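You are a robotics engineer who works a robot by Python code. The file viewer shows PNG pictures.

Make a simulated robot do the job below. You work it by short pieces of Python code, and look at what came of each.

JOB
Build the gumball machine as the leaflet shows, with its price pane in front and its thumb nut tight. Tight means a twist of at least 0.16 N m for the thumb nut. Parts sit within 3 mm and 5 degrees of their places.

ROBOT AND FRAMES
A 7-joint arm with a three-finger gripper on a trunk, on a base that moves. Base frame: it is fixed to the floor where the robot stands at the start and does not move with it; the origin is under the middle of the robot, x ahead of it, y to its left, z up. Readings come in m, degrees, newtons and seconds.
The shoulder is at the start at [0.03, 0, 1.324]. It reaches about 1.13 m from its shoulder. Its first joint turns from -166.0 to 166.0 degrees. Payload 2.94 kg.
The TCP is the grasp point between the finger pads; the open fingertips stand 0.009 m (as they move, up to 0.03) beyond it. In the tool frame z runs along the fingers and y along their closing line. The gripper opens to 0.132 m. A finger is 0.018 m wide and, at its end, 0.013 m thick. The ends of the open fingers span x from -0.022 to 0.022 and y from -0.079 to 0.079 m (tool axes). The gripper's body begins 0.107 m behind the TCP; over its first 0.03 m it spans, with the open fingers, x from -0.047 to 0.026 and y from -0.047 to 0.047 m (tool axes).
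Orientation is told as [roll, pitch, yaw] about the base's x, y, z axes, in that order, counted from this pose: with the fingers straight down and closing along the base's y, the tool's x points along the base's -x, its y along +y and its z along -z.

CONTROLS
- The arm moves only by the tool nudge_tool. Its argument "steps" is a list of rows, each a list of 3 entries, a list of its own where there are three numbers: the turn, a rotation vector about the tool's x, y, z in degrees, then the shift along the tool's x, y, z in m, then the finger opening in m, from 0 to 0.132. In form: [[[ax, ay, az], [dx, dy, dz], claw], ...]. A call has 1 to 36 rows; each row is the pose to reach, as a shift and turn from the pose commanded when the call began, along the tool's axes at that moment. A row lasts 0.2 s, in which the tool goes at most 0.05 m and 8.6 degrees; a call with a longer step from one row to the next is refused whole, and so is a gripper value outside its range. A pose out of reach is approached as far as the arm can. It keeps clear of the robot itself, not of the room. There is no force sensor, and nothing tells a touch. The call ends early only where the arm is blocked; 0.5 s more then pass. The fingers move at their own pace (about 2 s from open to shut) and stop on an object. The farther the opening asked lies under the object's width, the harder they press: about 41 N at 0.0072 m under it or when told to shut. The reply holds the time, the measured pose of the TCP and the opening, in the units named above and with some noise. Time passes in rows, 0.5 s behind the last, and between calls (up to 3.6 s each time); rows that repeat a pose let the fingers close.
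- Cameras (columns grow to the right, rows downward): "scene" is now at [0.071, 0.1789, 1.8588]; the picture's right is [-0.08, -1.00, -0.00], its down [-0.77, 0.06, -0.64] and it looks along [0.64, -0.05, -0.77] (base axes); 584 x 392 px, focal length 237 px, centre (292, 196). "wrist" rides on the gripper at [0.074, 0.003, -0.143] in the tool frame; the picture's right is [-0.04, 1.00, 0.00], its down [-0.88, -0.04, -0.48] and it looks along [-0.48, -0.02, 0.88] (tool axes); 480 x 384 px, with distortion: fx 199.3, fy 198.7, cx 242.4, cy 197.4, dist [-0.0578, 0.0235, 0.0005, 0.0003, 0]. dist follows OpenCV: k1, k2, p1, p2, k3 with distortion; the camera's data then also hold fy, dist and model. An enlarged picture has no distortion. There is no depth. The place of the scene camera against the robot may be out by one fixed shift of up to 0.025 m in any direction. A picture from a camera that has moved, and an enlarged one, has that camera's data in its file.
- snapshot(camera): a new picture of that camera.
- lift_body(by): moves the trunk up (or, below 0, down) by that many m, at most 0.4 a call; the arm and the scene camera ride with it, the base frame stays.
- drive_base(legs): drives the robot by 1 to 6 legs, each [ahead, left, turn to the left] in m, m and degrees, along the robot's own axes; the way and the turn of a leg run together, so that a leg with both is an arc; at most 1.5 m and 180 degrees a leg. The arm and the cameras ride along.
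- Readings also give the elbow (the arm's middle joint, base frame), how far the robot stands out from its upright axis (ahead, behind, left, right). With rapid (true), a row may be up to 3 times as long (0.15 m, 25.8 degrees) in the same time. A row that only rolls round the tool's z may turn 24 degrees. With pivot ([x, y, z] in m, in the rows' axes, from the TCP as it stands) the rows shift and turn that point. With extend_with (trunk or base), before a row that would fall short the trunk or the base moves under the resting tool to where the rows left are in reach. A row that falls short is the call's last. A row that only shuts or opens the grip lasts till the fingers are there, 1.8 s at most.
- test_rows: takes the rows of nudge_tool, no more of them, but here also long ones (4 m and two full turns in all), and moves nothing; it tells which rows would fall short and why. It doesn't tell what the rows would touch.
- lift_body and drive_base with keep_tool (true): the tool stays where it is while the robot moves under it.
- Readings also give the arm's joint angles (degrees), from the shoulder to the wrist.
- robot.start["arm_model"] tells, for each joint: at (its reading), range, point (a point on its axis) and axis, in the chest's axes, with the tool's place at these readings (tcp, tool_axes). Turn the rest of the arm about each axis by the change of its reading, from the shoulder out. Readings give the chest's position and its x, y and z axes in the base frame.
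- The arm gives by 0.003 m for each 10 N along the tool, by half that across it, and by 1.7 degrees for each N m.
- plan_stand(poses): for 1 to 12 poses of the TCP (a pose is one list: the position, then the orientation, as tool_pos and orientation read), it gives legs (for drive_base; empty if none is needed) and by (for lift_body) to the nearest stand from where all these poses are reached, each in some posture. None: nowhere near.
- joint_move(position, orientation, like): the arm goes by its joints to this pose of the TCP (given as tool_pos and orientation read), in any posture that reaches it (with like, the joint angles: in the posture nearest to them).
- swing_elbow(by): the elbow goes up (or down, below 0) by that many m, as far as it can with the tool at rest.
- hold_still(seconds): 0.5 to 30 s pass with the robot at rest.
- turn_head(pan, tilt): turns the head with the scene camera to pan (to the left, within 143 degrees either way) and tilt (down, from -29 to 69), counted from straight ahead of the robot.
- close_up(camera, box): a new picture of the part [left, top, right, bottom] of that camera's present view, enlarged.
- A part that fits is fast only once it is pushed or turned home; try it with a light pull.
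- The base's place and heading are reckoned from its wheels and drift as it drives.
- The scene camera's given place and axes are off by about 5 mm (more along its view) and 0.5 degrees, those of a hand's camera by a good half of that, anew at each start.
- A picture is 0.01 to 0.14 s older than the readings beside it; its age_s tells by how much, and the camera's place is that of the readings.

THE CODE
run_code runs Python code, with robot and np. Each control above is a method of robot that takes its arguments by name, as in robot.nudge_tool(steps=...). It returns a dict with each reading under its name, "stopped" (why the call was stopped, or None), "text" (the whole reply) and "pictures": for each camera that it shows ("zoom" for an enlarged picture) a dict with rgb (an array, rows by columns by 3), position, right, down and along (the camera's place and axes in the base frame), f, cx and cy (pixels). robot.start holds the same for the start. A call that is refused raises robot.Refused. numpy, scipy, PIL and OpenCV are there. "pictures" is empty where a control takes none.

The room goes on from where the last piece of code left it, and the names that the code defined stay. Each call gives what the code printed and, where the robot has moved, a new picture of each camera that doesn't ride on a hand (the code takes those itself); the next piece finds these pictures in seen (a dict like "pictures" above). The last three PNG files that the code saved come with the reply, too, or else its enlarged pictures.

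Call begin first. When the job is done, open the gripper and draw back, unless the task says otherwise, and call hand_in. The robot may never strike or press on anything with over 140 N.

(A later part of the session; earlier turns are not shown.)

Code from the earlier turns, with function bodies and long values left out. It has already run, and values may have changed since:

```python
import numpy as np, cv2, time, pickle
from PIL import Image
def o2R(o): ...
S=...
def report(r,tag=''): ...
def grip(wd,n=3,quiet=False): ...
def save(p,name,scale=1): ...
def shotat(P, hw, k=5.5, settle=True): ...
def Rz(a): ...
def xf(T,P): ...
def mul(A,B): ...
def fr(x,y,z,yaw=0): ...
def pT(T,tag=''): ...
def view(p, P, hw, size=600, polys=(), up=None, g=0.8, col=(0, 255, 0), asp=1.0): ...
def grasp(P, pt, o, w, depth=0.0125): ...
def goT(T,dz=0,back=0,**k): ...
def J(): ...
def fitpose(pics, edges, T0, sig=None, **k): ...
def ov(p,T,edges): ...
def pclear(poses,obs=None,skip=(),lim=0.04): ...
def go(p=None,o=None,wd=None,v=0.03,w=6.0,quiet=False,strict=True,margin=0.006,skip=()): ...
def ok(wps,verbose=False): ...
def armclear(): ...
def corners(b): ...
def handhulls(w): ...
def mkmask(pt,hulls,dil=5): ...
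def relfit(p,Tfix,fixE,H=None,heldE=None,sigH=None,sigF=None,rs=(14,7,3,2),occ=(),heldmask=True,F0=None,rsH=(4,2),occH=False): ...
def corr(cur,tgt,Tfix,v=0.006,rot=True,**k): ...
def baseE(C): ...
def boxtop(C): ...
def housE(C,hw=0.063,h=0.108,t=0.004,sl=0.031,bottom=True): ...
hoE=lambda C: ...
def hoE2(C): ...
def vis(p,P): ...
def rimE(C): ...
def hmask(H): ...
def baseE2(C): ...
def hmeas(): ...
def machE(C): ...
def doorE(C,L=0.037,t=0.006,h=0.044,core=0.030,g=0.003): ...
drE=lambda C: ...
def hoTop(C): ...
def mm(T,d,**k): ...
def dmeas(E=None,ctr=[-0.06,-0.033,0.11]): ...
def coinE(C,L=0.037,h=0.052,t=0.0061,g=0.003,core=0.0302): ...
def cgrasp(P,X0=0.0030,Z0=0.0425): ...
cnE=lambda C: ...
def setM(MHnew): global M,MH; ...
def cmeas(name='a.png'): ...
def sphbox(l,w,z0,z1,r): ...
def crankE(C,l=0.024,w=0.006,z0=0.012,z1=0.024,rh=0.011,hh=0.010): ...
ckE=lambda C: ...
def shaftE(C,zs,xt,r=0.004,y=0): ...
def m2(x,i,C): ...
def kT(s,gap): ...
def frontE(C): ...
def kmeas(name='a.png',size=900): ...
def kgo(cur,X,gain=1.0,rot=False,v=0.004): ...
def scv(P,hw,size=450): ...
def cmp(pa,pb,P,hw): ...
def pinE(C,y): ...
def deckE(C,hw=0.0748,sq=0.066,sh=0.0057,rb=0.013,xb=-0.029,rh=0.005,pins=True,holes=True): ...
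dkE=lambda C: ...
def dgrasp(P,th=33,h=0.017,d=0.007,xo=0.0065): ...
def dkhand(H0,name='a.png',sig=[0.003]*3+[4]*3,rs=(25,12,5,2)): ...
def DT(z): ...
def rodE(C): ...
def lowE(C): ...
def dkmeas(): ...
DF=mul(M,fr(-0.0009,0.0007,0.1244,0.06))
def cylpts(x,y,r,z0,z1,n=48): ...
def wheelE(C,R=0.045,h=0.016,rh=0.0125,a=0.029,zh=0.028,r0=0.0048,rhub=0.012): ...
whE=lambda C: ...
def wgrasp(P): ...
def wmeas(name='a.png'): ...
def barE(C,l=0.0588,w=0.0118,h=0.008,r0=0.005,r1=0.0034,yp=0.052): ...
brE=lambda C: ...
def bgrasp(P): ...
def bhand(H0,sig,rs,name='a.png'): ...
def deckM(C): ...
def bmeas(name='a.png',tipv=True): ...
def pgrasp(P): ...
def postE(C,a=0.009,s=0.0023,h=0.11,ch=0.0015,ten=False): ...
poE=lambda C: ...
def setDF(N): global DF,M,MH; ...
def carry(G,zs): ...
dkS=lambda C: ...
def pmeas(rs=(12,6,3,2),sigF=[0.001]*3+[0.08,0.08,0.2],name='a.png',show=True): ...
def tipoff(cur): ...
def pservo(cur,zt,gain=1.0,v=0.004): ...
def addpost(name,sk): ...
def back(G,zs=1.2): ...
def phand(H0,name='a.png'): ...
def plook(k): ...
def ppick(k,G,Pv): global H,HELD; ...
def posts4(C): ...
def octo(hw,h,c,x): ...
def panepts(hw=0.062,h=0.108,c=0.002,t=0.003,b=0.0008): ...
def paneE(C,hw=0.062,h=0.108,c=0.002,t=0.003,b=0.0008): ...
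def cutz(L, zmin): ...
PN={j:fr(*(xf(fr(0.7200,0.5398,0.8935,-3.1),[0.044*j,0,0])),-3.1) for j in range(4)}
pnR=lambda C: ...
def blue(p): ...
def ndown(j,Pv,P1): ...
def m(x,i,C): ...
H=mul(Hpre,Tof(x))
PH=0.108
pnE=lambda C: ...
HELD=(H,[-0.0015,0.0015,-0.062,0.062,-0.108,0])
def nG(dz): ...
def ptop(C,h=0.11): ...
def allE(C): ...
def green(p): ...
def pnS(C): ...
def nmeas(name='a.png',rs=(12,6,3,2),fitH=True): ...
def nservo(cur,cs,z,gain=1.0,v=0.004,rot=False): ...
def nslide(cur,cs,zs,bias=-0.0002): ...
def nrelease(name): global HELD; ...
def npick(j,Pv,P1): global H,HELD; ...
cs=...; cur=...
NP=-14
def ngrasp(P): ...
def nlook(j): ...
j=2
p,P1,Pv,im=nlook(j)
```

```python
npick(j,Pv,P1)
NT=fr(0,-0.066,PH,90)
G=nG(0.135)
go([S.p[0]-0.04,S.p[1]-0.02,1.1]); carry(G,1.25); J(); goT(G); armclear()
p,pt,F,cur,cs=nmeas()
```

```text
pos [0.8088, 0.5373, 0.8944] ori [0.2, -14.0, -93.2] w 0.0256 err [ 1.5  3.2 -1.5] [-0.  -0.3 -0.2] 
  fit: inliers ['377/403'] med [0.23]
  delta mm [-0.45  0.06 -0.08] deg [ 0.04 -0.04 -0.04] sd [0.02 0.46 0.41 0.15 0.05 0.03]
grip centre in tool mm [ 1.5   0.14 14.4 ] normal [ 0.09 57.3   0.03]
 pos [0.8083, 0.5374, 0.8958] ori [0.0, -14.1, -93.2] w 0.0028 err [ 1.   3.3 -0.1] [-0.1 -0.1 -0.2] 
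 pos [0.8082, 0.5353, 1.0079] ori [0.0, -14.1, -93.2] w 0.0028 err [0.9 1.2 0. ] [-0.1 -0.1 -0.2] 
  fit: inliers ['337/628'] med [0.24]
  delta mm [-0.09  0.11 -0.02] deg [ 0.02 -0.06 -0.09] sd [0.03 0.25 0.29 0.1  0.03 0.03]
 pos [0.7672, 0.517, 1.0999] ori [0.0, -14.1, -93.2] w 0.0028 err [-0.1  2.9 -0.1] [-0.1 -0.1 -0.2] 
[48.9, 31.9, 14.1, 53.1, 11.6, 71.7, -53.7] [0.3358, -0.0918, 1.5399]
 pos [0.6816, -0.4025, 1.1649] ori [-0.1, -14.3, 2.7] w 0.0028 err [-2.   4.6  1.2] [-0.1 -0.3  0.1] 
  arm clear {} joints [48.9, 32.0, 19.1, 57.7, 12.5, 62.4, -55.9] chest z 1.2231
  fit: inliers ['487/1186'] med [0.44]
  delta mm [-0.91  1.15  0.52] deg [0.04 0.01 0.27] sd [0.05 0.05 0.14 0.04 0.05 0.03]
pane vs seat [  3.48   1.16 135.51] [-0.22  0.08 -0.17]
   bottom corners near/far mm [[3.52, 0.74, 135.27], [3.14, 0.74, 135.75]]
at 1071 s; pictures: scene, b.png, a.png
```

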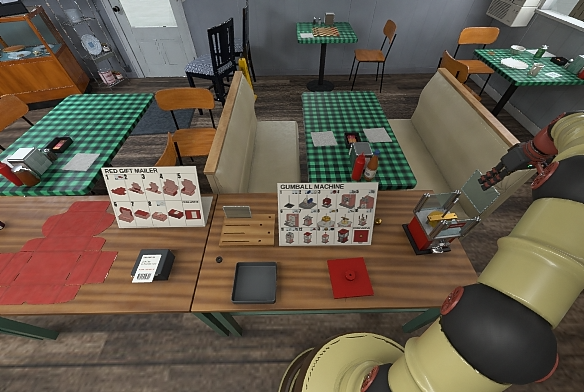

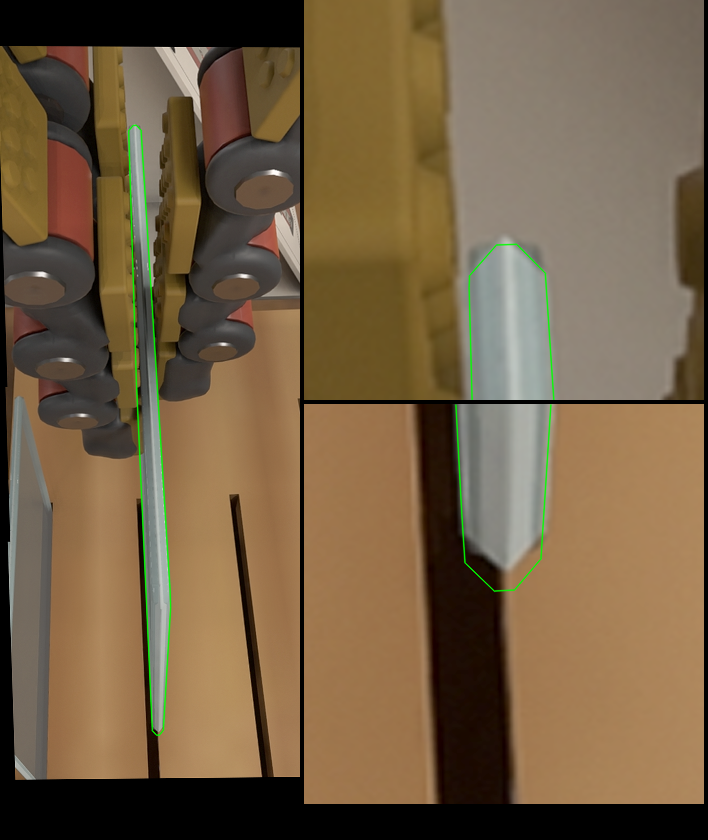

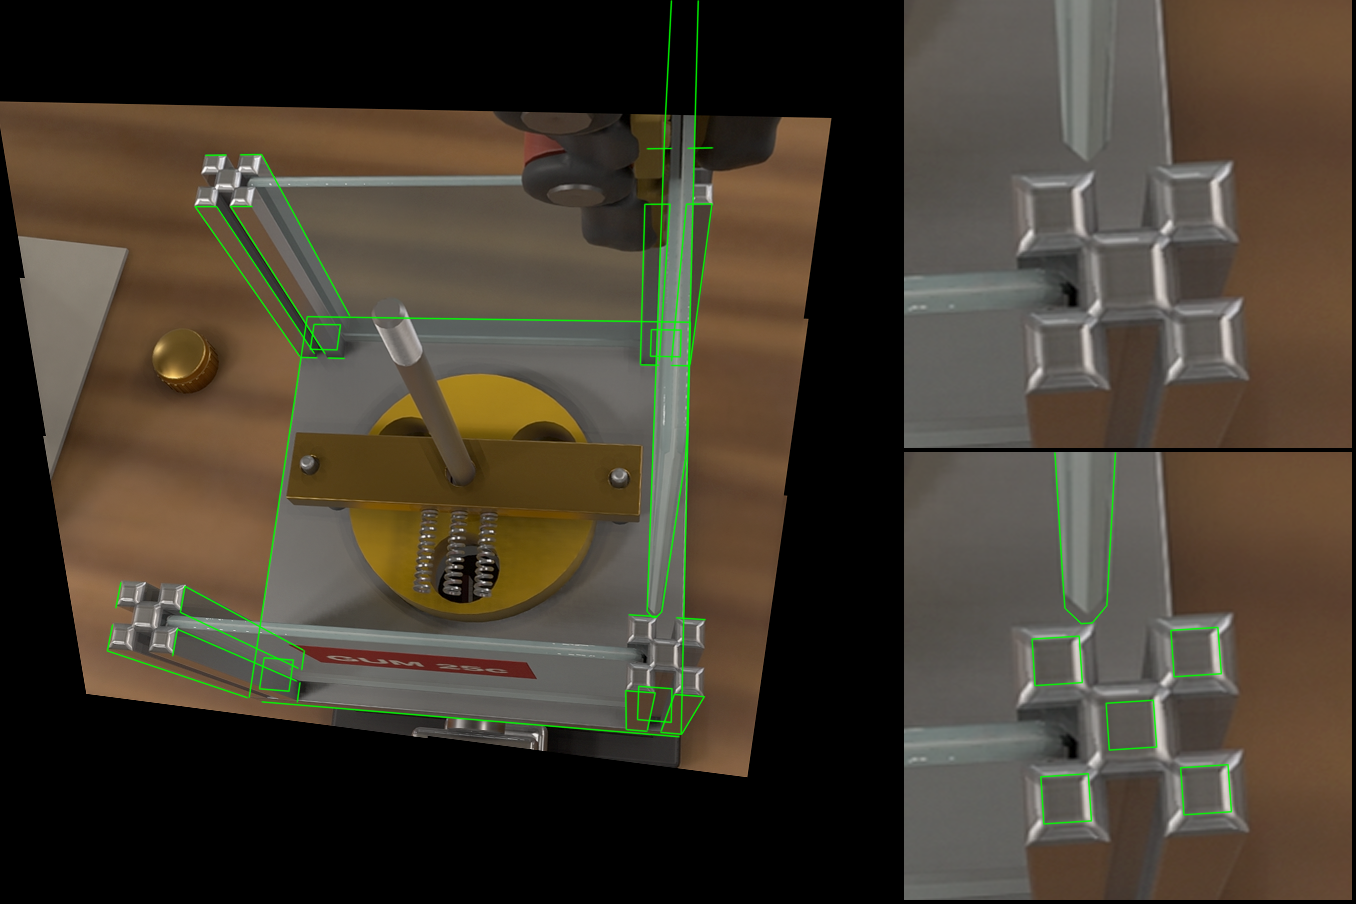

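```python
H=mul(H,fr(0,-0.0006,0)); HELD=(H,HELD[1]); cs[:,1]-=0.0006
nservo(cur,cs,0.119,v=0.006,rot=True); p,pt,F,cur,cs=nmeas()
nservo(cur,cs,0.1135,gain=0.8,v=0.003); p,pt,F,cur,cs=nmeas()
```

```text
fit: inliers ['369/1239'] med [0.44]
  delta mm [ 0.18  1.04 -1.03] deg [-0.04 -0.08  0.33] sd [0.07 0.08 0.18 0.05 0.05 0.04]
pane vs seat [ -1.8    0.95 120.91] [ 0.38 -0.09 -0.24]
   bottom corners near/far mm [[-1.37, 1.66, 121.33], [-1.88, 1.67, 120.51]]
  fit: inliers ['476/1287'] med [0.35]
  delta mm [0.49 1.2  0.93] deg [ 0.01 -0.05  0.26] sd [0.05 0.06 0.16 0.05 0.04 0.03]
pane vs seat [  0.19  -2.1  111.32] [ 0.33 -0.13 -0.17]
   bottom corners near/far mm [[0.62, -1.48, 111.68], [0.24, -1.48, 110.97]]
at 1074 s; pictures: scene, a.png
```

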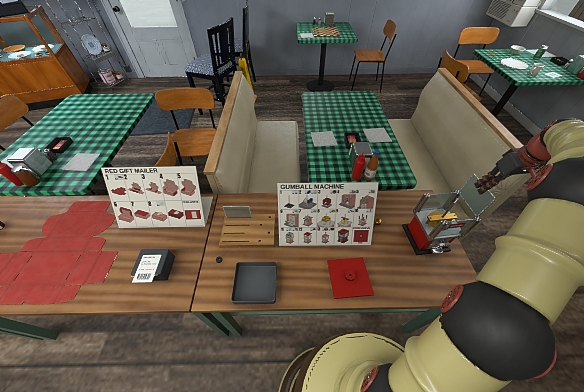

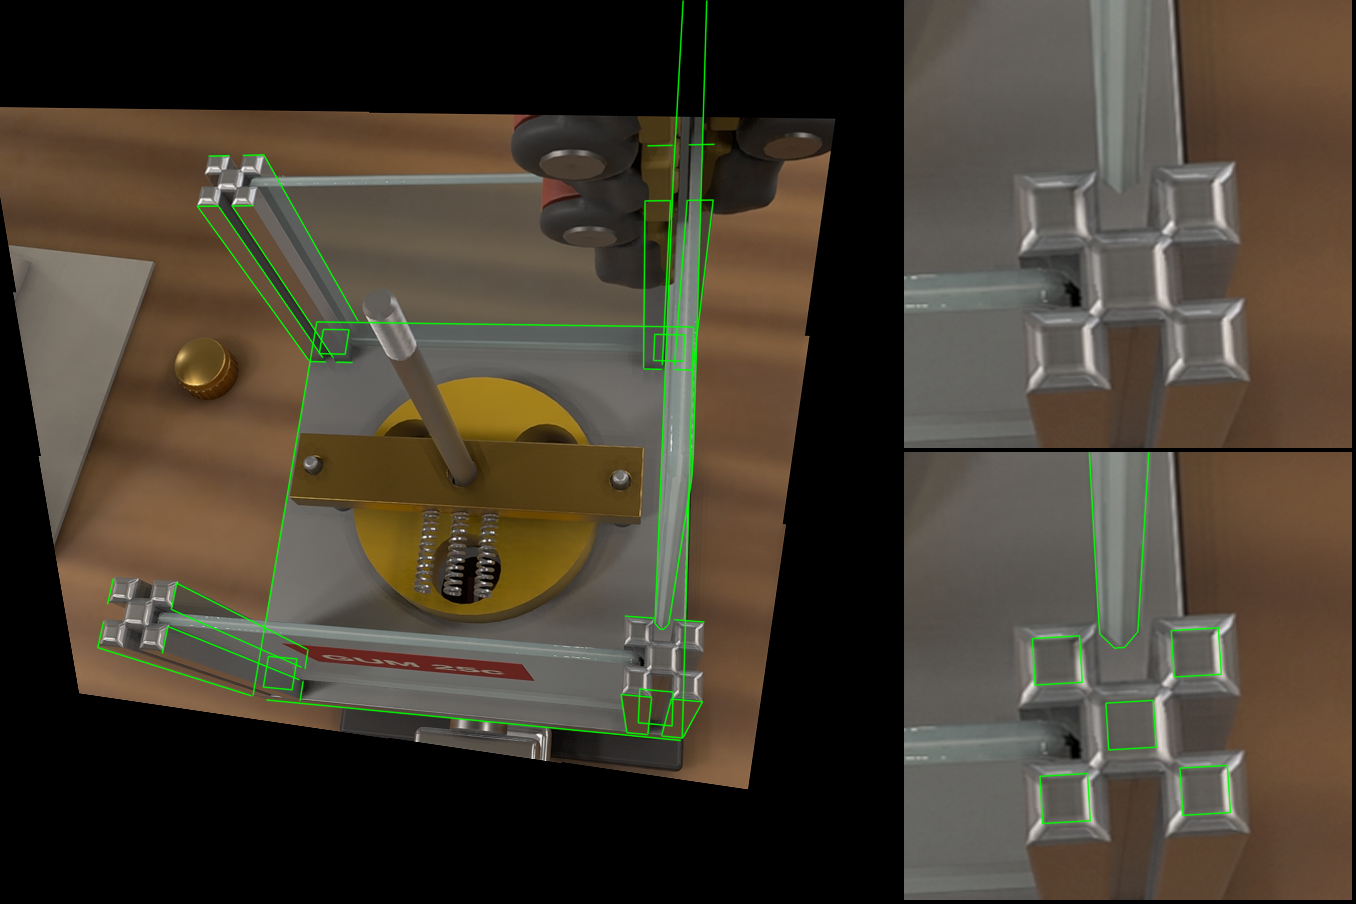

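```python
nservo(cur,cs,0.1125,gain=0.85,v=0.002); p,pt,F,cur,cs=nmeas()
if np.abs(cs[:,:2]).max()<0.001:
    nservo(cur,cs,0.103,gain=0.6,v=0.002); p,pt,F,cur,cs=nmeas(); report(S.r)
```

```text
fit: inliers ['403/1272'] med [0.47]
  delta mm [ 0.26  1.45 -1.25] deg [-0.01 -0.05  0.21] sd [0.07 0.07 0.16 0.05 0.04 0.04]
pane vs seat [ -0.88  -0.13 114.24] [ 0.36 -0.17 -0.13]
   bottom corners near/far mm [[-0.42, 0.55, 114.64], [-0.7, 0.56, 113.85]]
  fit: inliers ['421/1323'] med [0.38]
  delta mm [ 0.62  1.5  -1.24] deg [-0.03 -0.09  0.31] sd [0.06 0.07 0.16 0.04 0.04 0.04]
pane vs seat [ -0.74  -0.27 103.18] [ 0.38 -0.11 -0.19]
   bottom corners near/far mm [[-0.33, 0.46, 103.6], [-0.75, 0.46, 102.77]]
 pos [0.6837, -0.407, 1.1302] ori [0.2, -13.8, 2.6] w 0.0028 err [-1.   2.3  0.5] [ 0.1  0.  -0.1]
at 1078 s; pictures: scene, a.png
```

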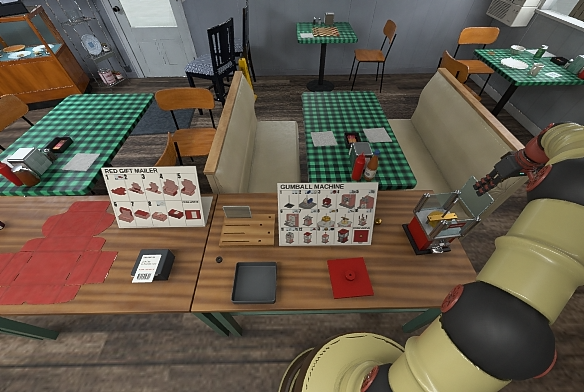

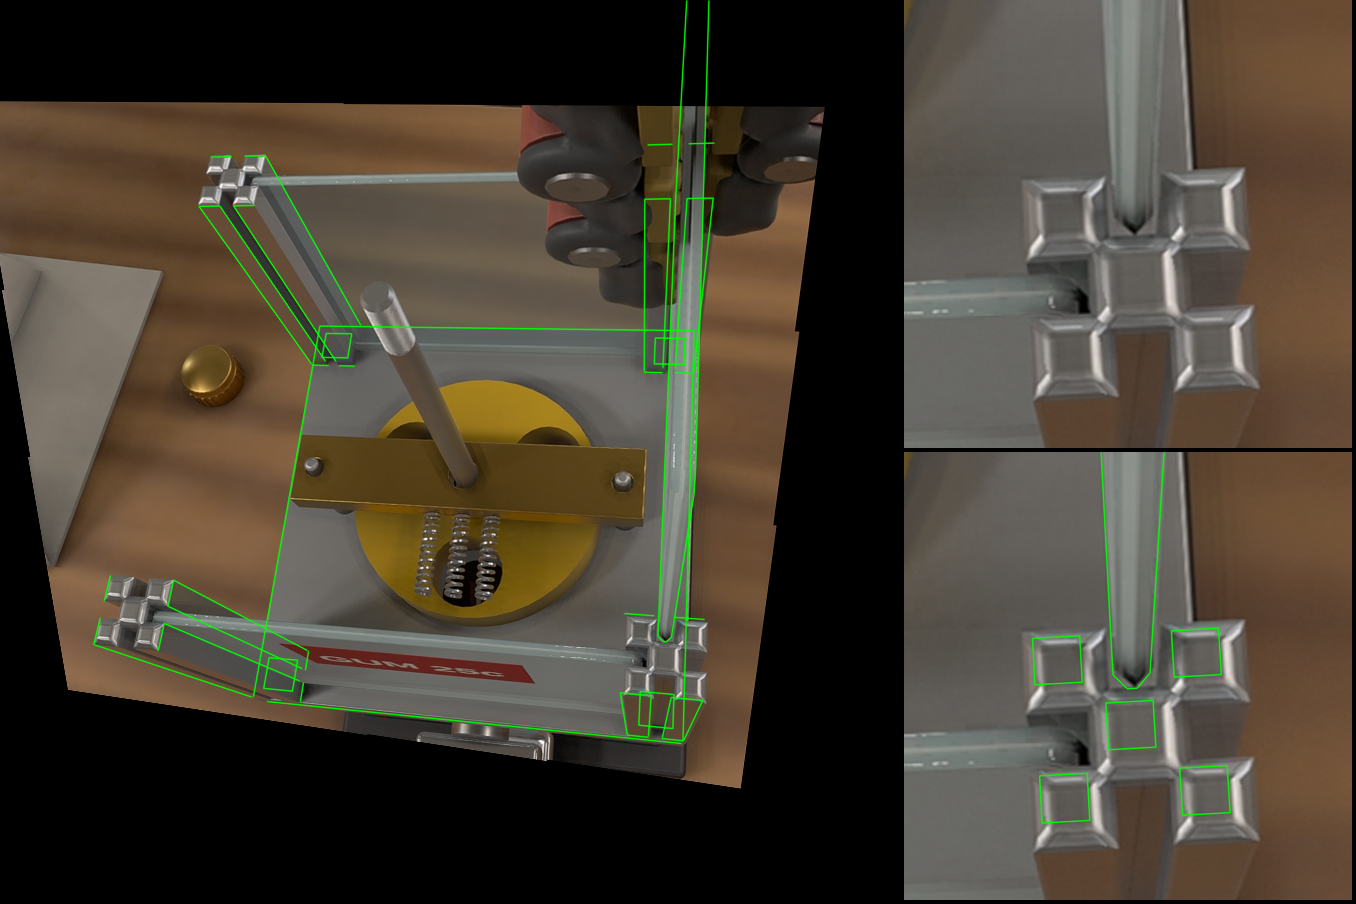

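```python
def nslide(cur,cs,zs,bias=0,gain=0.4,tol=0.003):
    for z in zs:
        zm=min((0.11-z)/2,0.05)
        c2=cs.copy(); mid=xf(cur,[0,0,-PH+zm]); c2[:,0]=mid[0]+bias; c2[:,1]=mid[1]
        nservo(cur,c2,z,gain=gain,v=0.005); p,pt,F,cur,cs=nmeas(rs=(12,6,3,2)); e=(np.array(S.r['tool_pos'])-S.p)*1000; print('   err',np.round(e,1))
        if abs(cs[:,2].mean()-z)>tol or np.abs(cs[:,:2]).max()>0.0022 or e[2]>3.5: print('halt'); break
    return p,pt,F,cur,cs
p,pt,F,cur,cs=nslide(cur,cs,[0.09,0.07,0.045,0.022,0.006])
```

```text
fit: inliers ['466/1398'] med [0.38]
  delta mm [ 0.54  1.05 -1.59] deg [-0.01 -0.07  0.29] sd [0.06 0.07 0.15 0.04 0.04 0.04]
pane vs seat [-0.65 -0.03 90.1 ] [ 0.38 -0.1  -0.2 ]
   bottom corners near/far mm [[-0.23, 0.68, 90.51], [-0.67, 0.68, 89.69]]
   err [-1.3  2.4  0.4]
  fit: inliers ['566/1539'] med [0.36]
  delta mm [-0.04  1.38  0.58] deg [-0.02 -0.06  0.26] sd [0.04 0.05 0.14 0.04 0.04 0.02]
pane vs seat [ 0.64 -1.2  67.75] [ 0.32 -0.14 -0.15]
   bottom corners near/far mm [[1.06, -0.59, 68.1], [0.75, -0.58, 67.4]]
   err [-0.6  4.2  0.3]
  fit: inliers ['610/1702'] med [0.38]
  delta mm [-0.12  1.8   0.29] deg [ 0.07 -0.05  0.27] sd [0.04 0.04 0.09 0.03 0.03 0.02]
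pane vs seat [ 0.26 -1.25 46.36] [ 0.36 -0.08 -0.2 ]
   bottom corners near/far mm [[0.63, -0.57, 46.76], [0.2, -0.57, 45.97]]
   err [-1.   4.2  2.3]
  fit: inliers ['718/1945'] med [0.39]
  delta mm [-0.53  0.93 -0.45] deg [ 0.03 -0.09  0.25] sd [0.03 0.04 0.06 0.03 0.04 0.02]
pane vs seat [ 0.14 -0.32 21.36] [ 0.36 -0.1  -0.17]
   bottom corners near/far mm [[0.51, 0.36, 21.75], [0.14, 0.36, 20.97]]
   err [-2.2  3.4  0.3]
  fit: inliers ['747/2117'] med [0.37]
  delta mm [-0.16  0.87  0.85] deg [-0.01 -0.06  0.29] sd [0.03 0.03 0.05 0.03 0.04 0.02]
pane vs seat [ 0.48 -0.51  6.1 ] [ 0.35 -0.13 -0.17]
   bottom corners near/far mm [[0.91, 0.15, 6.48], [0.55, 0.15, 5.72]]
   err [-0.9  3.5  1.6]
at 1088 s; pictures: scene, a.png
```

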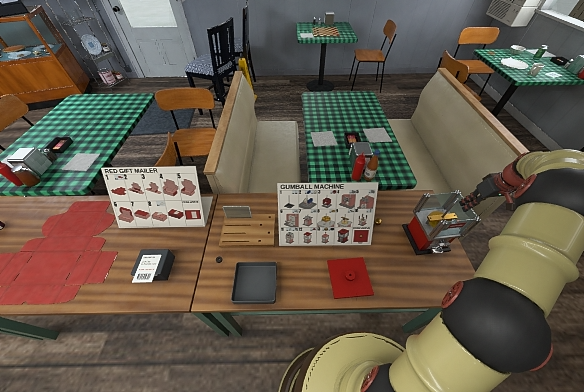

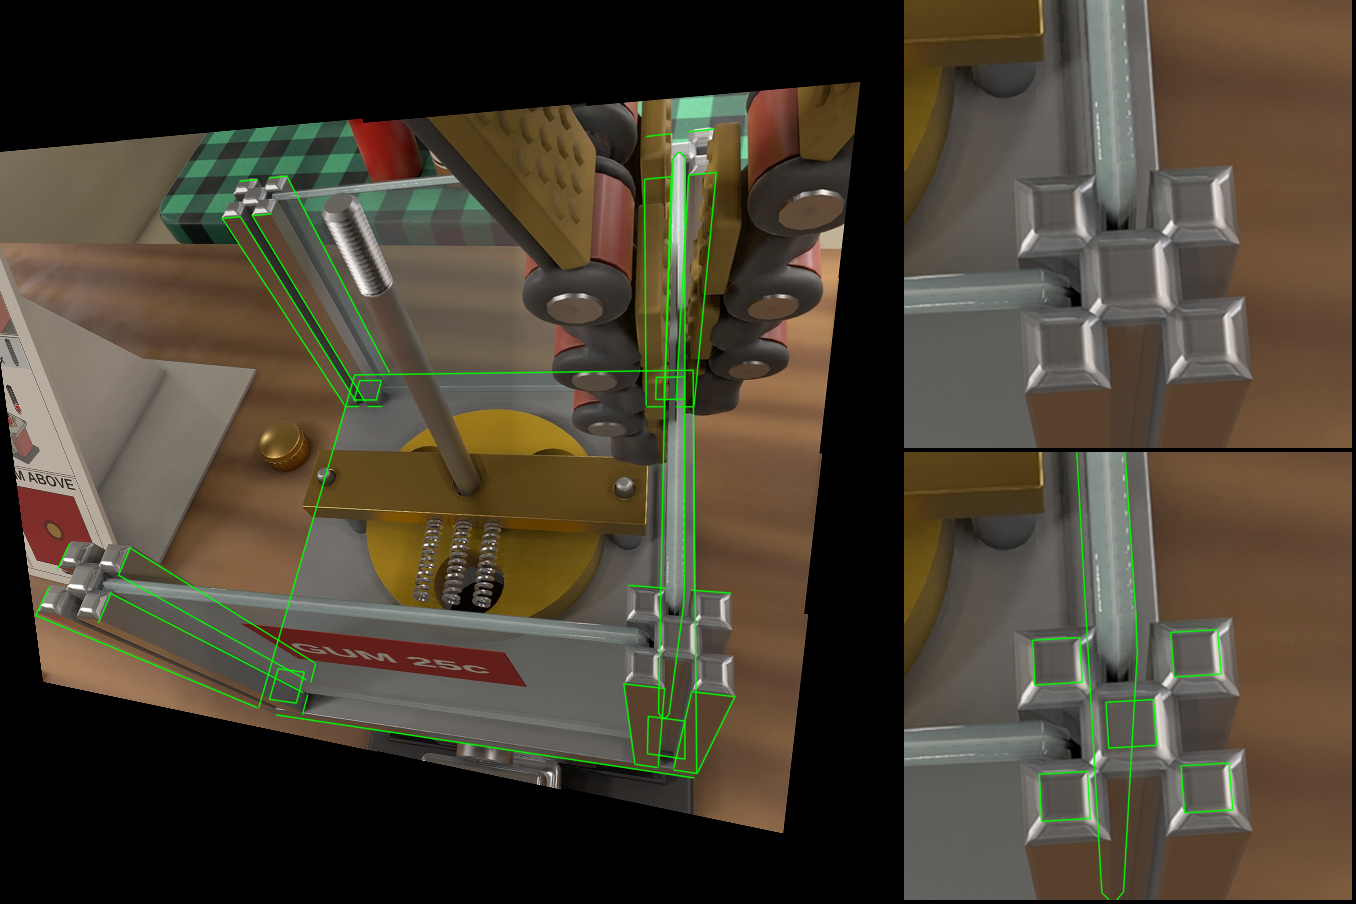

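```python
mm(mul(DF,NT),[-0.4,0.1,-5.8],v=0.002); p,pt,F,cur,cs=nmeas()
a=np.array(Image.open('a.png'))
assert cs[:,2].mean()<0.003
mm(DF,[0,0,0.8],v=0.002)
nrelease('m_g2')
go([0.66,-0.35,1.22],quiet=True); go([0.62,0.1,1.2],o2R([0,-15,-50]),quiet=True,v=0.04); go([0.72,0.45,1.15],o2R([0,-10,-93]),v=0.04); J()
j=3
for NP in (-12,-9,-6,-3):
    G=ngrasp(PN[j]); g=ok([(G[0]+[0.012,0.008,0.21],G[1]),(G[0]+[0.012,0.008,0],G[1])]); print(NP,g)
    if g: break
save(a,'a.png')
```

```text
pos [0.6838, -0.4073, 1.0313] ori [0.1, -13.9, 2.7] w 0.0028 err [-0.5  2.5  3.2] [ 0.  -0.1  0. ] 
  fit: inliers ['622/2192'] med [0.45]
  delta mm [-0.11 -0.56  0.3 ] deg [-0.15  0.13  0.28] sd [0.03 0.04 0.08 0.04 0.05 0.02]
pane vs seat [-0.33 -0.03  1.79] [-0.04 -0.21 -0.16]
   bottom corners near/far mm [[0.25, -0.1, 1.74], [-0.1, -0.1, 1.83]]
 pos [0.6839, -0.4076, 1.0312] ori [0.1, -14.0, 2.7] w 0.0028 err [-0.4  2.2  2.3] [ 0.  -0.2  0. ] 
 pos [0.683, -0.4068, 1.0295] ori [0.3, -13.9, 2.6] w 0.0242 err [-1.3  3.   0.6] [ 0.2 -0.1 -0. ] 
 pos [0.684, -0.407, 1.0804] ori [0.3, -13.9, 2.6] w 0.0242 err [-0.3  2.8  1.5] [ 0.2 -0.1 -0. ] 
 pos [0.6827, -0.4064, 1.1815] ori [0.3, -13.9, 2.6] w 0.0242 err [-1.6  3.4  2.6] [ 0.2 -0.1 -0. ] 
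 pos [0.7202, 0.4544, 1.1497] ori [0.0, -10.4, -93.1] w 0.0242 err [ 0.2  4.4 -0.3] [-0.4  0.  -0.1] 
[-30.8, 25.5, 22.9, 64.2, -8.8, 73.3, 127.5] [0.3777, 0.2895, 1.5395]
would fall short: row 1, 2 (row 1: the arm is stretched; short by 0.018 m and 0.0 degrees; no clear posture reaches the last pose from here; it does with the base 0.1 m ahead and 0.0 to the left; it does with the tool turned by [10.0, -11.0, 2.0] degrees about the base axes; with extend_with the robot looks for a place from which the rows are in reach)
-12 False
would fall short: row 1 (row 1: the arm is stretched; short by 0.011 m and 0.0 degrees; another posture of the arm reaches the last pose; with extend_with the robot looks for a place from which the rows are in reach)
-9 False
-6 True
at 1104 s; pictures: scene, a.png
```

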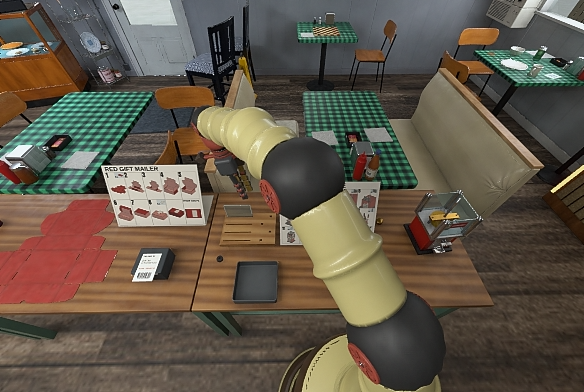

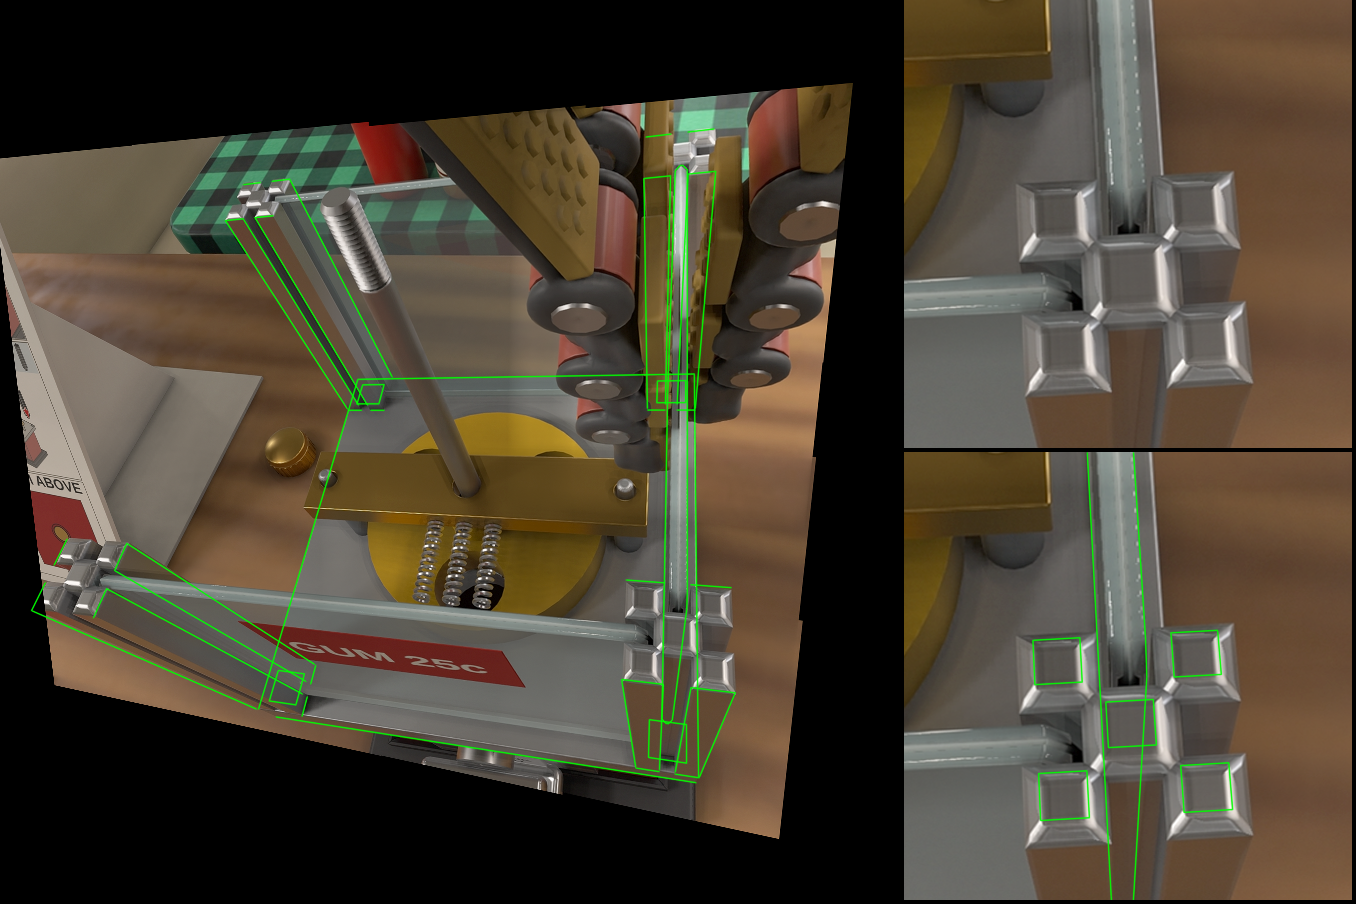

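```python
NP=-4
p,P1,Pv,im=nlook(j); save(im,'a.png')
```

```text
pos [0.72, 0.4532, 1.15] ori [0.2, -10.0, -93.2] w 0.026 err [0.  3.2 0. ] [-0.  -0.2 -0.2] 
 pos [0.8521, 0.5368, 1.0987] ori [0.1, -4.4, -93.3] w 0.026 err [ 0.2  3.2 -1.3] [-0.4 -0.1 -0.2] 
 pos [0.8518, 0.5358, 0.9368] ori [0.1, -4.4, -93.3] w 0.026 err [-0.1  2.2 -1.8] [-0.4 -0.1 -0.2] 
  arm clear {} joints [-29.4, 63.7, 13.8, 34.1, -3.9, 70.3, 124.7] chest z 1.2179
  fit: inliers ['291/308'] med [0.19]
  delta mm [ 0.73  0.57 -0.34] deg [ 0.02 -0.21  0.04] sd [0.03 0.53 0.69 0.15 0.08 0.04]
 [852.56 533.19 893.16] [ 0.02 -0.21 -3.06]
 [852.67 531.38 894.93] [ 0.37 -0.07 -2.86]
  clear {}
at 1110 s; pictures: scene, a.png
```

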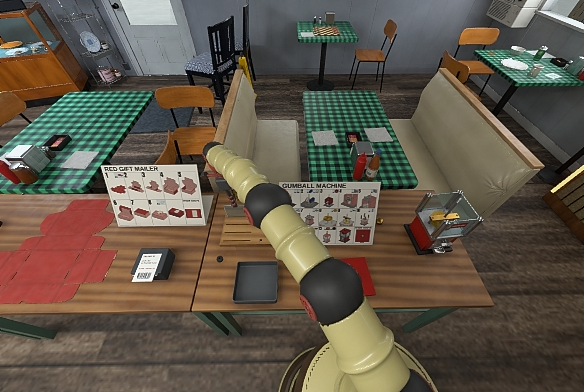

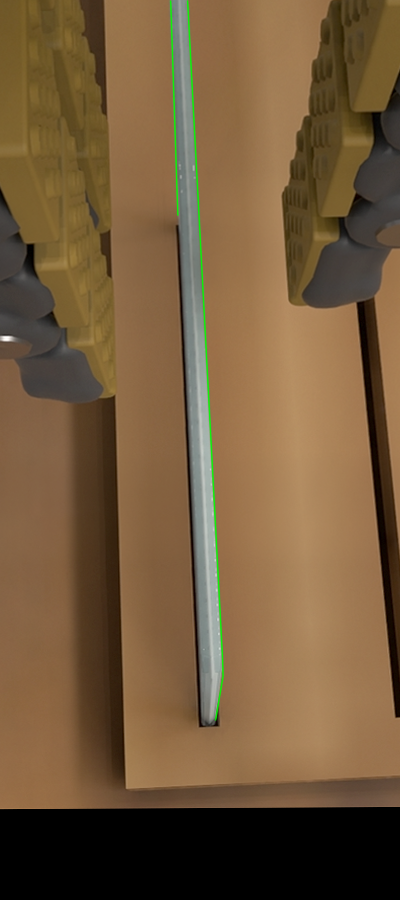

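```python
npick(j,Pv,P1)
NT=fr(0,0.066,PH,90)
G=nG(0.135)
go([S.p[0]-0.05,S.p[1]-0.02,1.1]); go([0.72,0.47,1.22]); carry(G,1.25); J(); goT(G); armclear()
p,pt,F,cur,cs=nmeas()
```

```text
pos [0.8519, 0.5352, 0.8941] ori [0.1, -4.0, -93.3] w 0.026 err [-0.8  2.8 -1. ] [-0.4 -0.  -0.4] 
  fit: inliers ['350/378'] med [0.19]
  delta mm [-0.76 -1.61  0.93] deg [-0.04 -0.04 -0.05] sd [0.02 0.36 0.4  0.15 0.06 0.03]
grip centre in tool mm [-2.03  0.13 14.44] normal [ 0.18 57.3  -0.18]
 pos [0.8531, 0.5356, 0.894] ori [0.1, -3.9, -92.9] w 0.0028 err [ 0.4  3.2 -1.1] [-0.3 -0.  -0. ] 
 pos [0.8536, 0.5369, 1.0074] ori [0.1, -3.9, -92.9] w 0.0028 err [0.9 4.5 0.3] [-0.3 -0.  -0. ] 
  fit: inliers ['306/587'] med [0.2]
  delta mm [-0.01  0.03 -0.02] deg [ 0.    0.26 -0.18] sd [0.03 0.21 0.3  0.1  0.03 0.03]
 pos [0.8019, 0.5153, 1.1002] ori [0.0, -3.9, -92.9] w 0.0028 err [-0.8  2.9  0.2] [-0.3  0.1 -0. ] 
 pos [0.7173, 0.4731, 1.2185] ori [0.1, -3.9, -92.9] w 0.0028 err [-2.7  3.1 -1.5] [-0.3 -0.  -0. ] 
[38.6, 20.7, 17.7, 64.8, 2.7, 73.5, -41.1] [0.3271, -0.0167, 1.5785]
 pos [0.6766, -0.2717, 1.1643] ori [0.0, -4.1, 2.5] w 0.0028 err [-0.1  3.6  0.7] [-0.1 -0.1 -0. ] 
  arm clear {} joints [38.6, 21.4, 22.5, 69.1, 3.0, 63.7, -41.7] chest z 1.2178
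  fit: inliers ['429/1012'] med [0.39]
  delta mm [0.45 1.2  0.62] deg [-0.01 -0.01  0.22] sd [0.05 0.07 0.19 0.06 0.04 0.03]
pane vs seat [  2.18   0.22 135.85] [-0.05  0.09 -0.26]
   bottom corners near/far mm [[2.3, 0.12, 135.79], [1.73, 0.12, 135.9]]
at 1137 s; pictures: scene, b.png, a.png
```

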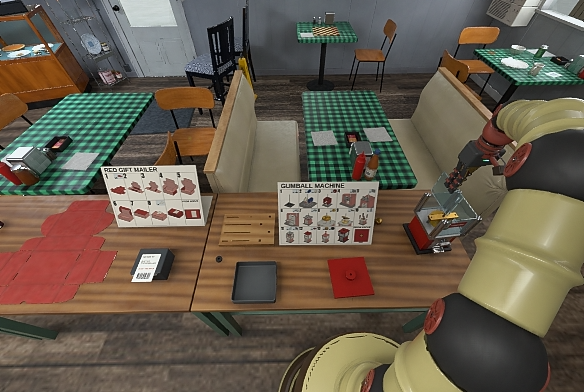

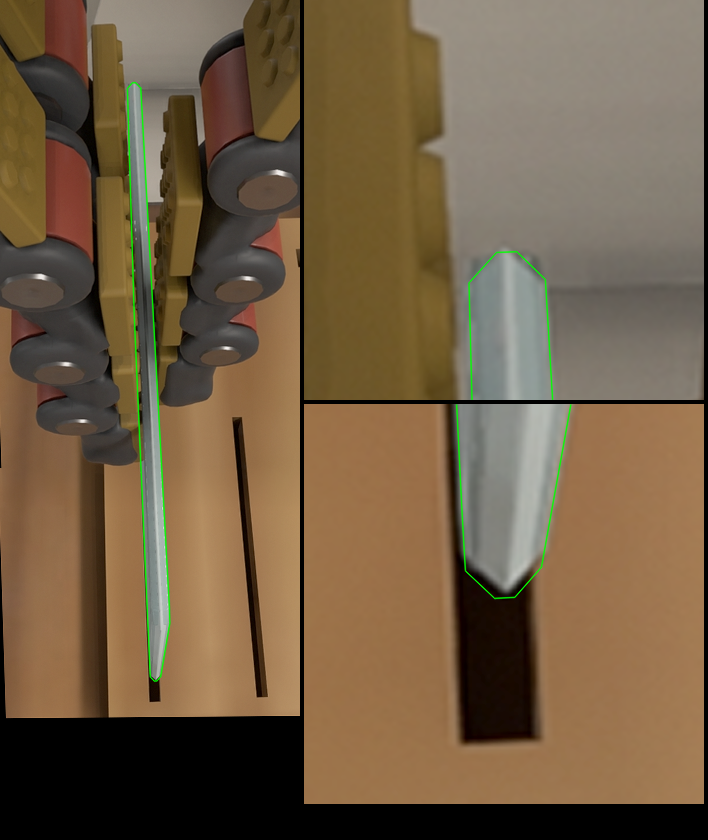

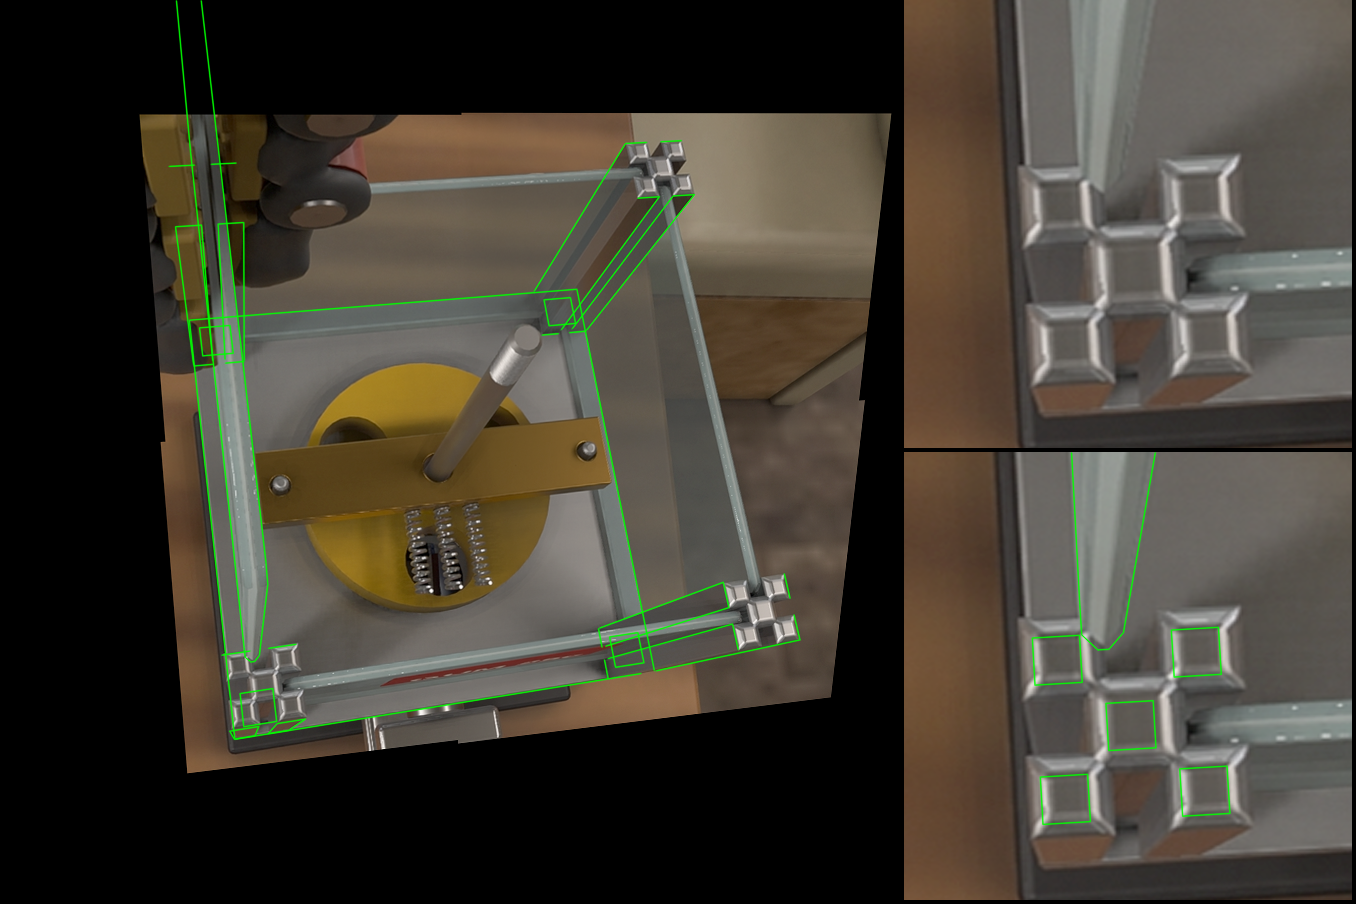

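```python
H=mul(H,fr(0,-0.0002,0)); HELD=(H,HELD[1])
nservo(cur,cs,0.119,gain=0.8,v=0.006); p,pt,F,cur,cs=nmeas()
nservo(cur,cs,0.114,gain=0.7,v=0.003); p,pt,F,cur,cs=nmeas()
```

```text
fit: inliers ['445/1084'] med [0.4]
  delta mm [1.18 0.71 0.46] deg [-0.02 -0.06  0.22] sd [0.05 0.07 0.17 0.06 0.04 0.03]
pane vs seat [  1.13   0.51 119.71] [-0.08  0.06 -0.26]
   bottom corners near/far mm [[1.28, 0.36, 119.63], [0.73, 0.36, 119.8]]
  fit: inliers ['467/1108'] med [0.38]
  delta mm [0.43 0.93 0.39] deg [-0.02 -0.04  0.24] sd [0.05 0.06 0.17 0.06 0.04 0.03]
pane vs seat [ -0.08   0.72 113.5 ] [-0.06  0.07 -0.27]
   bottom corners near/far mm [[0.09, 0.62, 113.44], [-0.5, 0.62, 113.56]]
at 1140 s; pictures: scene, a.png
```

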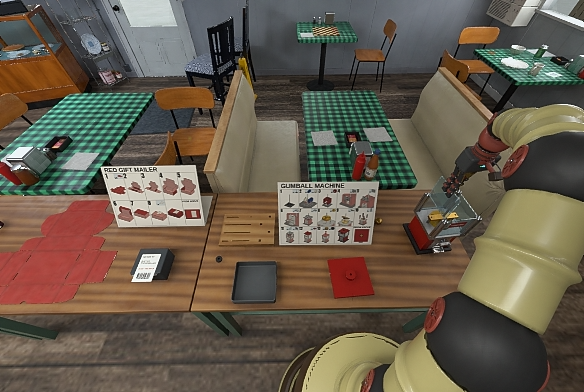

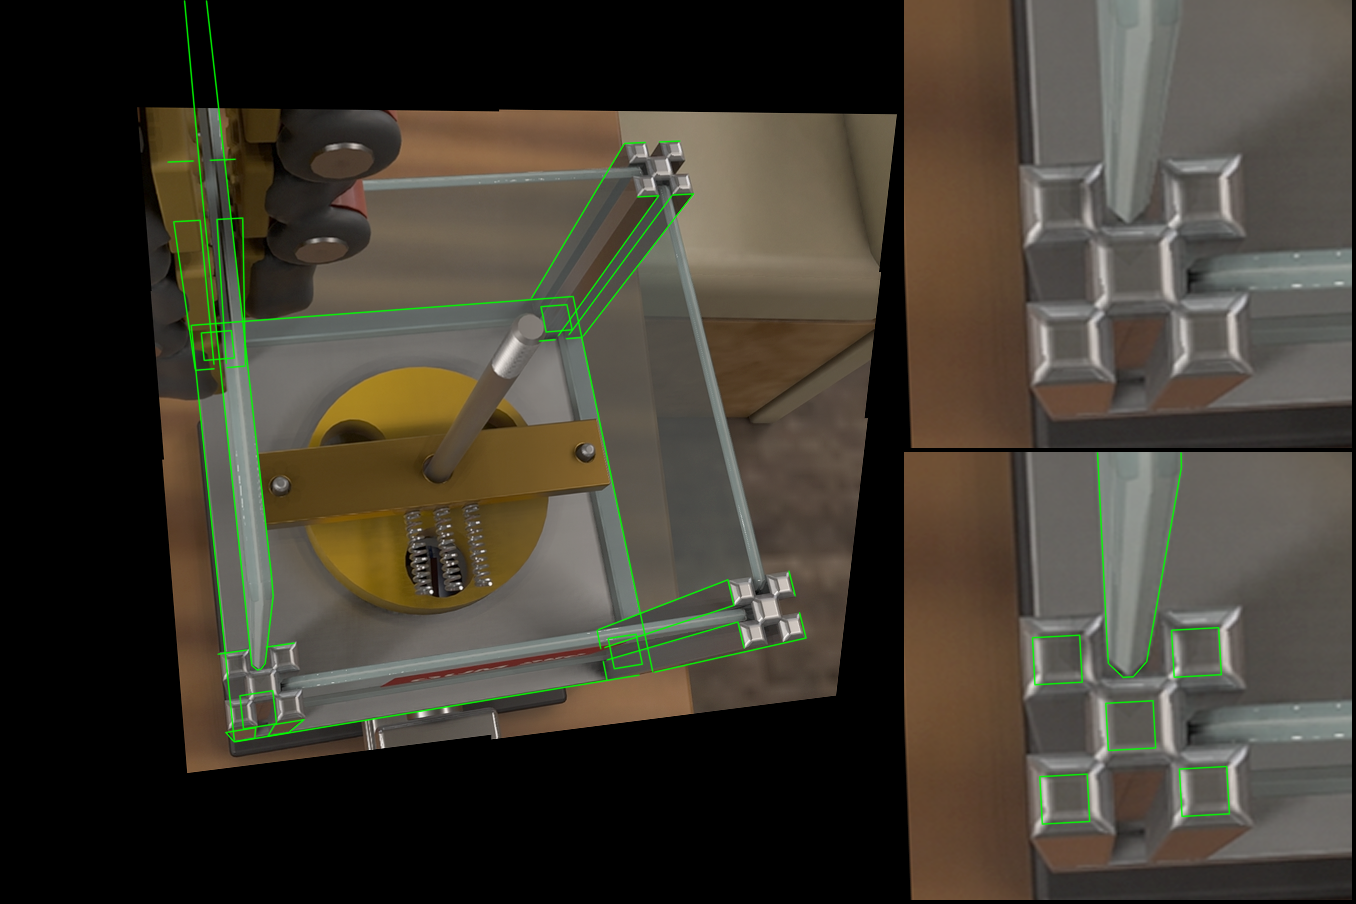

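```python
piv=xf(mul((S.p,S.R),H),[0,0,-PH]); Rw=Rz(0.55); T=mul(DF,NT)
go(piv+Rw@(S.p-piv)+T[1]@np.array([0.0002,-0.0006,-0.0005]),Rw@S.R,v=0.002,margin=-1); p,pt,F,cur,cs=nmeas()
if np.abs(cs[:,:2]).max()<0.0012:
    nservo(cur,cs,0.103,gain=0.5,v=0.002); p,pt,F,cur,cs=nmeas(); report(S.r)
```

```text
pos [0.6772, -0.2742, 1.1419] ori [0.1, -3.9, 3.0] w 0.0028 err [-0.5  3.2  1.4] [ 0.   0.1 -0.1] 
  fit: inliers ['436/1107'] med [0.42]
  delta mm [-0.48  0.86  0.44] deg [-0.01  0.04  0.2 ] sd [0.05 0.06 0.18 0.06 0.04 0.03]
pane vs seat [  0.49  -0.64 113.1 ] [ 0.06 -0.03  0.22]
   bottom corners near/far mm [[0.31, -0.52, 113.17], [0.79, -0.52, 113.04]]
  fit: inliers ['495/1151'] med [0.44]
  delta mm [-0.3   1.57  0.37] deg [-0.02  0.02  0.23] sd [0.04 0.06 0.16 0.05 0.04 0.03]
pane vs seat [  0.6   -0.52 103.11] [0.06 0.02 0.21]
   bottom corners near/far mm [[0.33, -0.4, 103.18], [0.8, -0.4, 103.05]]
 pos [0.6767, -0.2731, 1.132] ori [0.1, -3.9, 3.0] w 0.0028 err [-0.8  4.6  1.6] [ 0.   0.1 -0.1]
at 1144 s; pictures: scene, a.png
```

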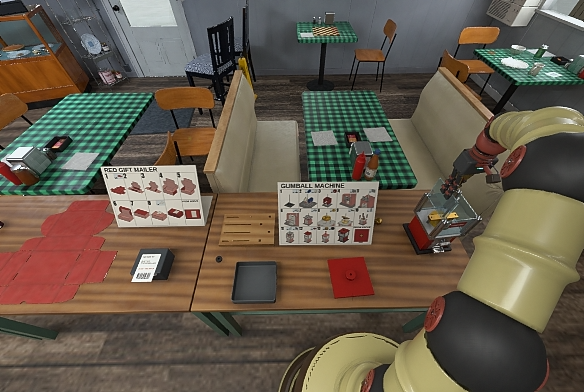

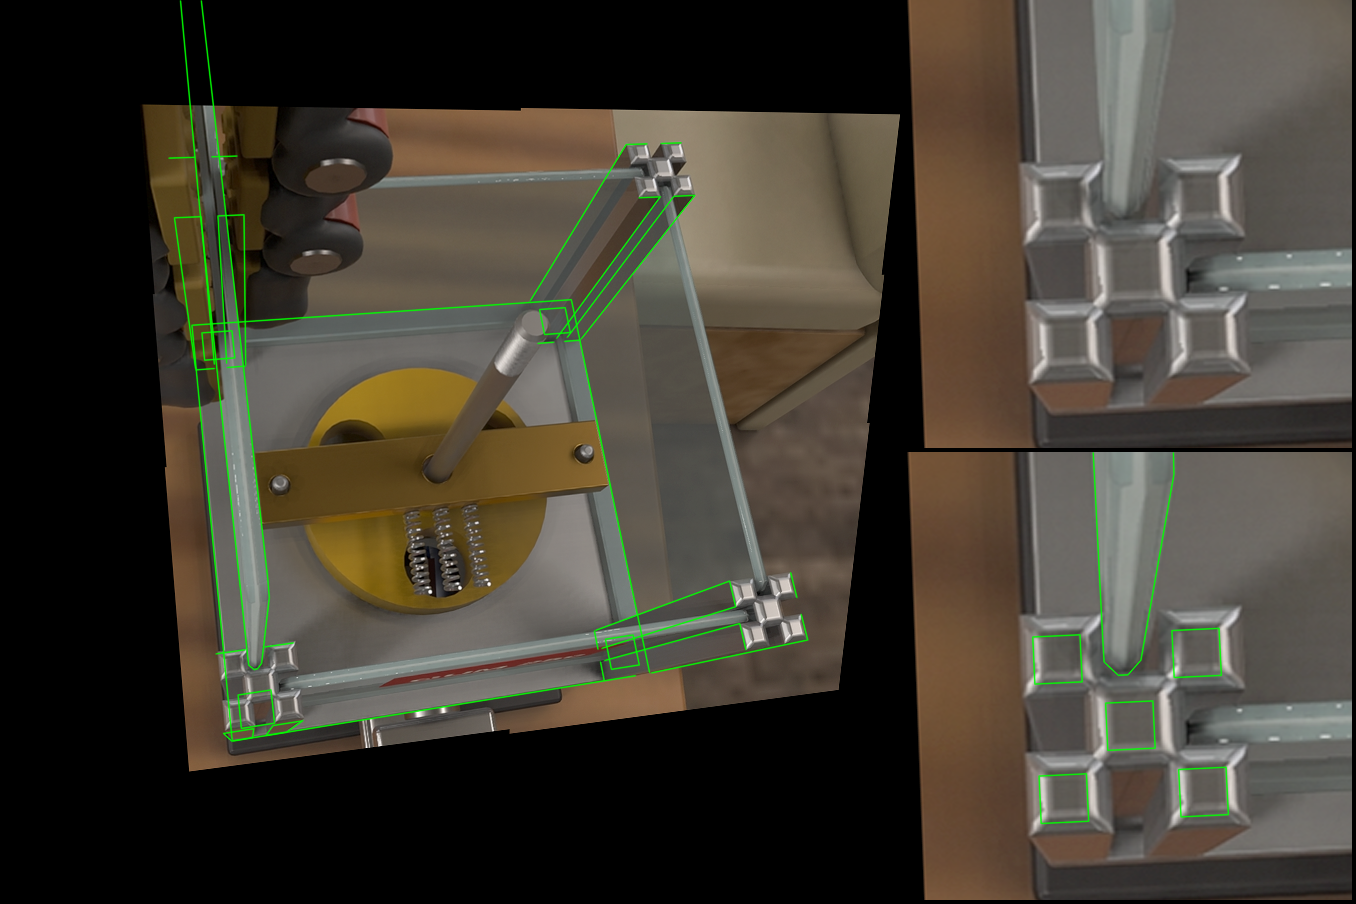

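```python
p,pt,F,cur,cs=nslide(cur,cs,[0.09,0.07,0.045,0.022,0.006],gain=0.55)
```

```text
fit: inliers ['545/1213'] med [0.39]
  delta mm [-0.16  1.02  0.76] deg [-0.02  0.02  0.22] sd [0.04 0.06 0.14 0.05 0.03 0.03]
pane vs seat [-0.09  0.1  89.64] [0.03 0.   0.22]
   bottom corners near/far mm [[-0.33, 0.15, 89.67], [0.14, 0.15, 89.61]]
   err [-1.1  3.5  1. ]
  fit: inliers ['582/1320'] med [0.36]
  delta mm [-0.14  1.16  0.35] deg [-0.03  0.02  0.3 ] sd [0.04 0.06 0.13 0.05 0.03 0.03]
pane vs seat [-0.33  0.1  70.63] [0.02 0.01 0.19]
   bottom corners near/far mm [[-0.57, 0.14, 70.66], [-0.15, 0.14, 70.61]]
   err [-1.2  3.6  1.8]
  fit: inliers ['608/1500'] med [0.33]
  delta mm [0.56 2.02 0.26] deg [-0.    0.05  0.25] sd [0.03 0.05 0.1  0.04 0.03 0.02]
pane vs seat [-0.68 -0.09 44.21] [ 0.03 -0.01  0.2 ]
   bottom corners near/far mm [[-0.87, -0.04, 44.24], [-0.43, -0.04, 44.18]]
   err [-0.   3.8  0.6]
  fit: inliers ['617/1697'] med [0.41]
  delta mm [-0.    1.16 -0.22] deg [0.03 0.07 0.24] sd [0.03 0.05 0.08 0.04 0.03 0.03]
pane vs seat [ 0.46 -1.35 22.91] [ 0.04 -0.02  0.21]
   bottom corners near/far mm [[0.28, -1.27, 22.96], [0.74, -1.27, 22.87]]
   err [1.1 3.5 2. ]
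  fit: inliers ['587/1888'] med [0.57]
  delta mm [-0.12  1.16  0.27] deg [-0.01  0.07  0.13] sd [0.03 0.06 0.08 0.04 0.02 0.02]
pane vs seat [ 0.59 -0.    5.02] [-0.02  0.03  0.3 ]
   bottom corners near/far mm [[0.21, -0.04, 5.0], [0.86, -0.04, 5.04]]
   err [-0.3  4.2  1.3]
at 1155 s; pictures: scene, a.png
```

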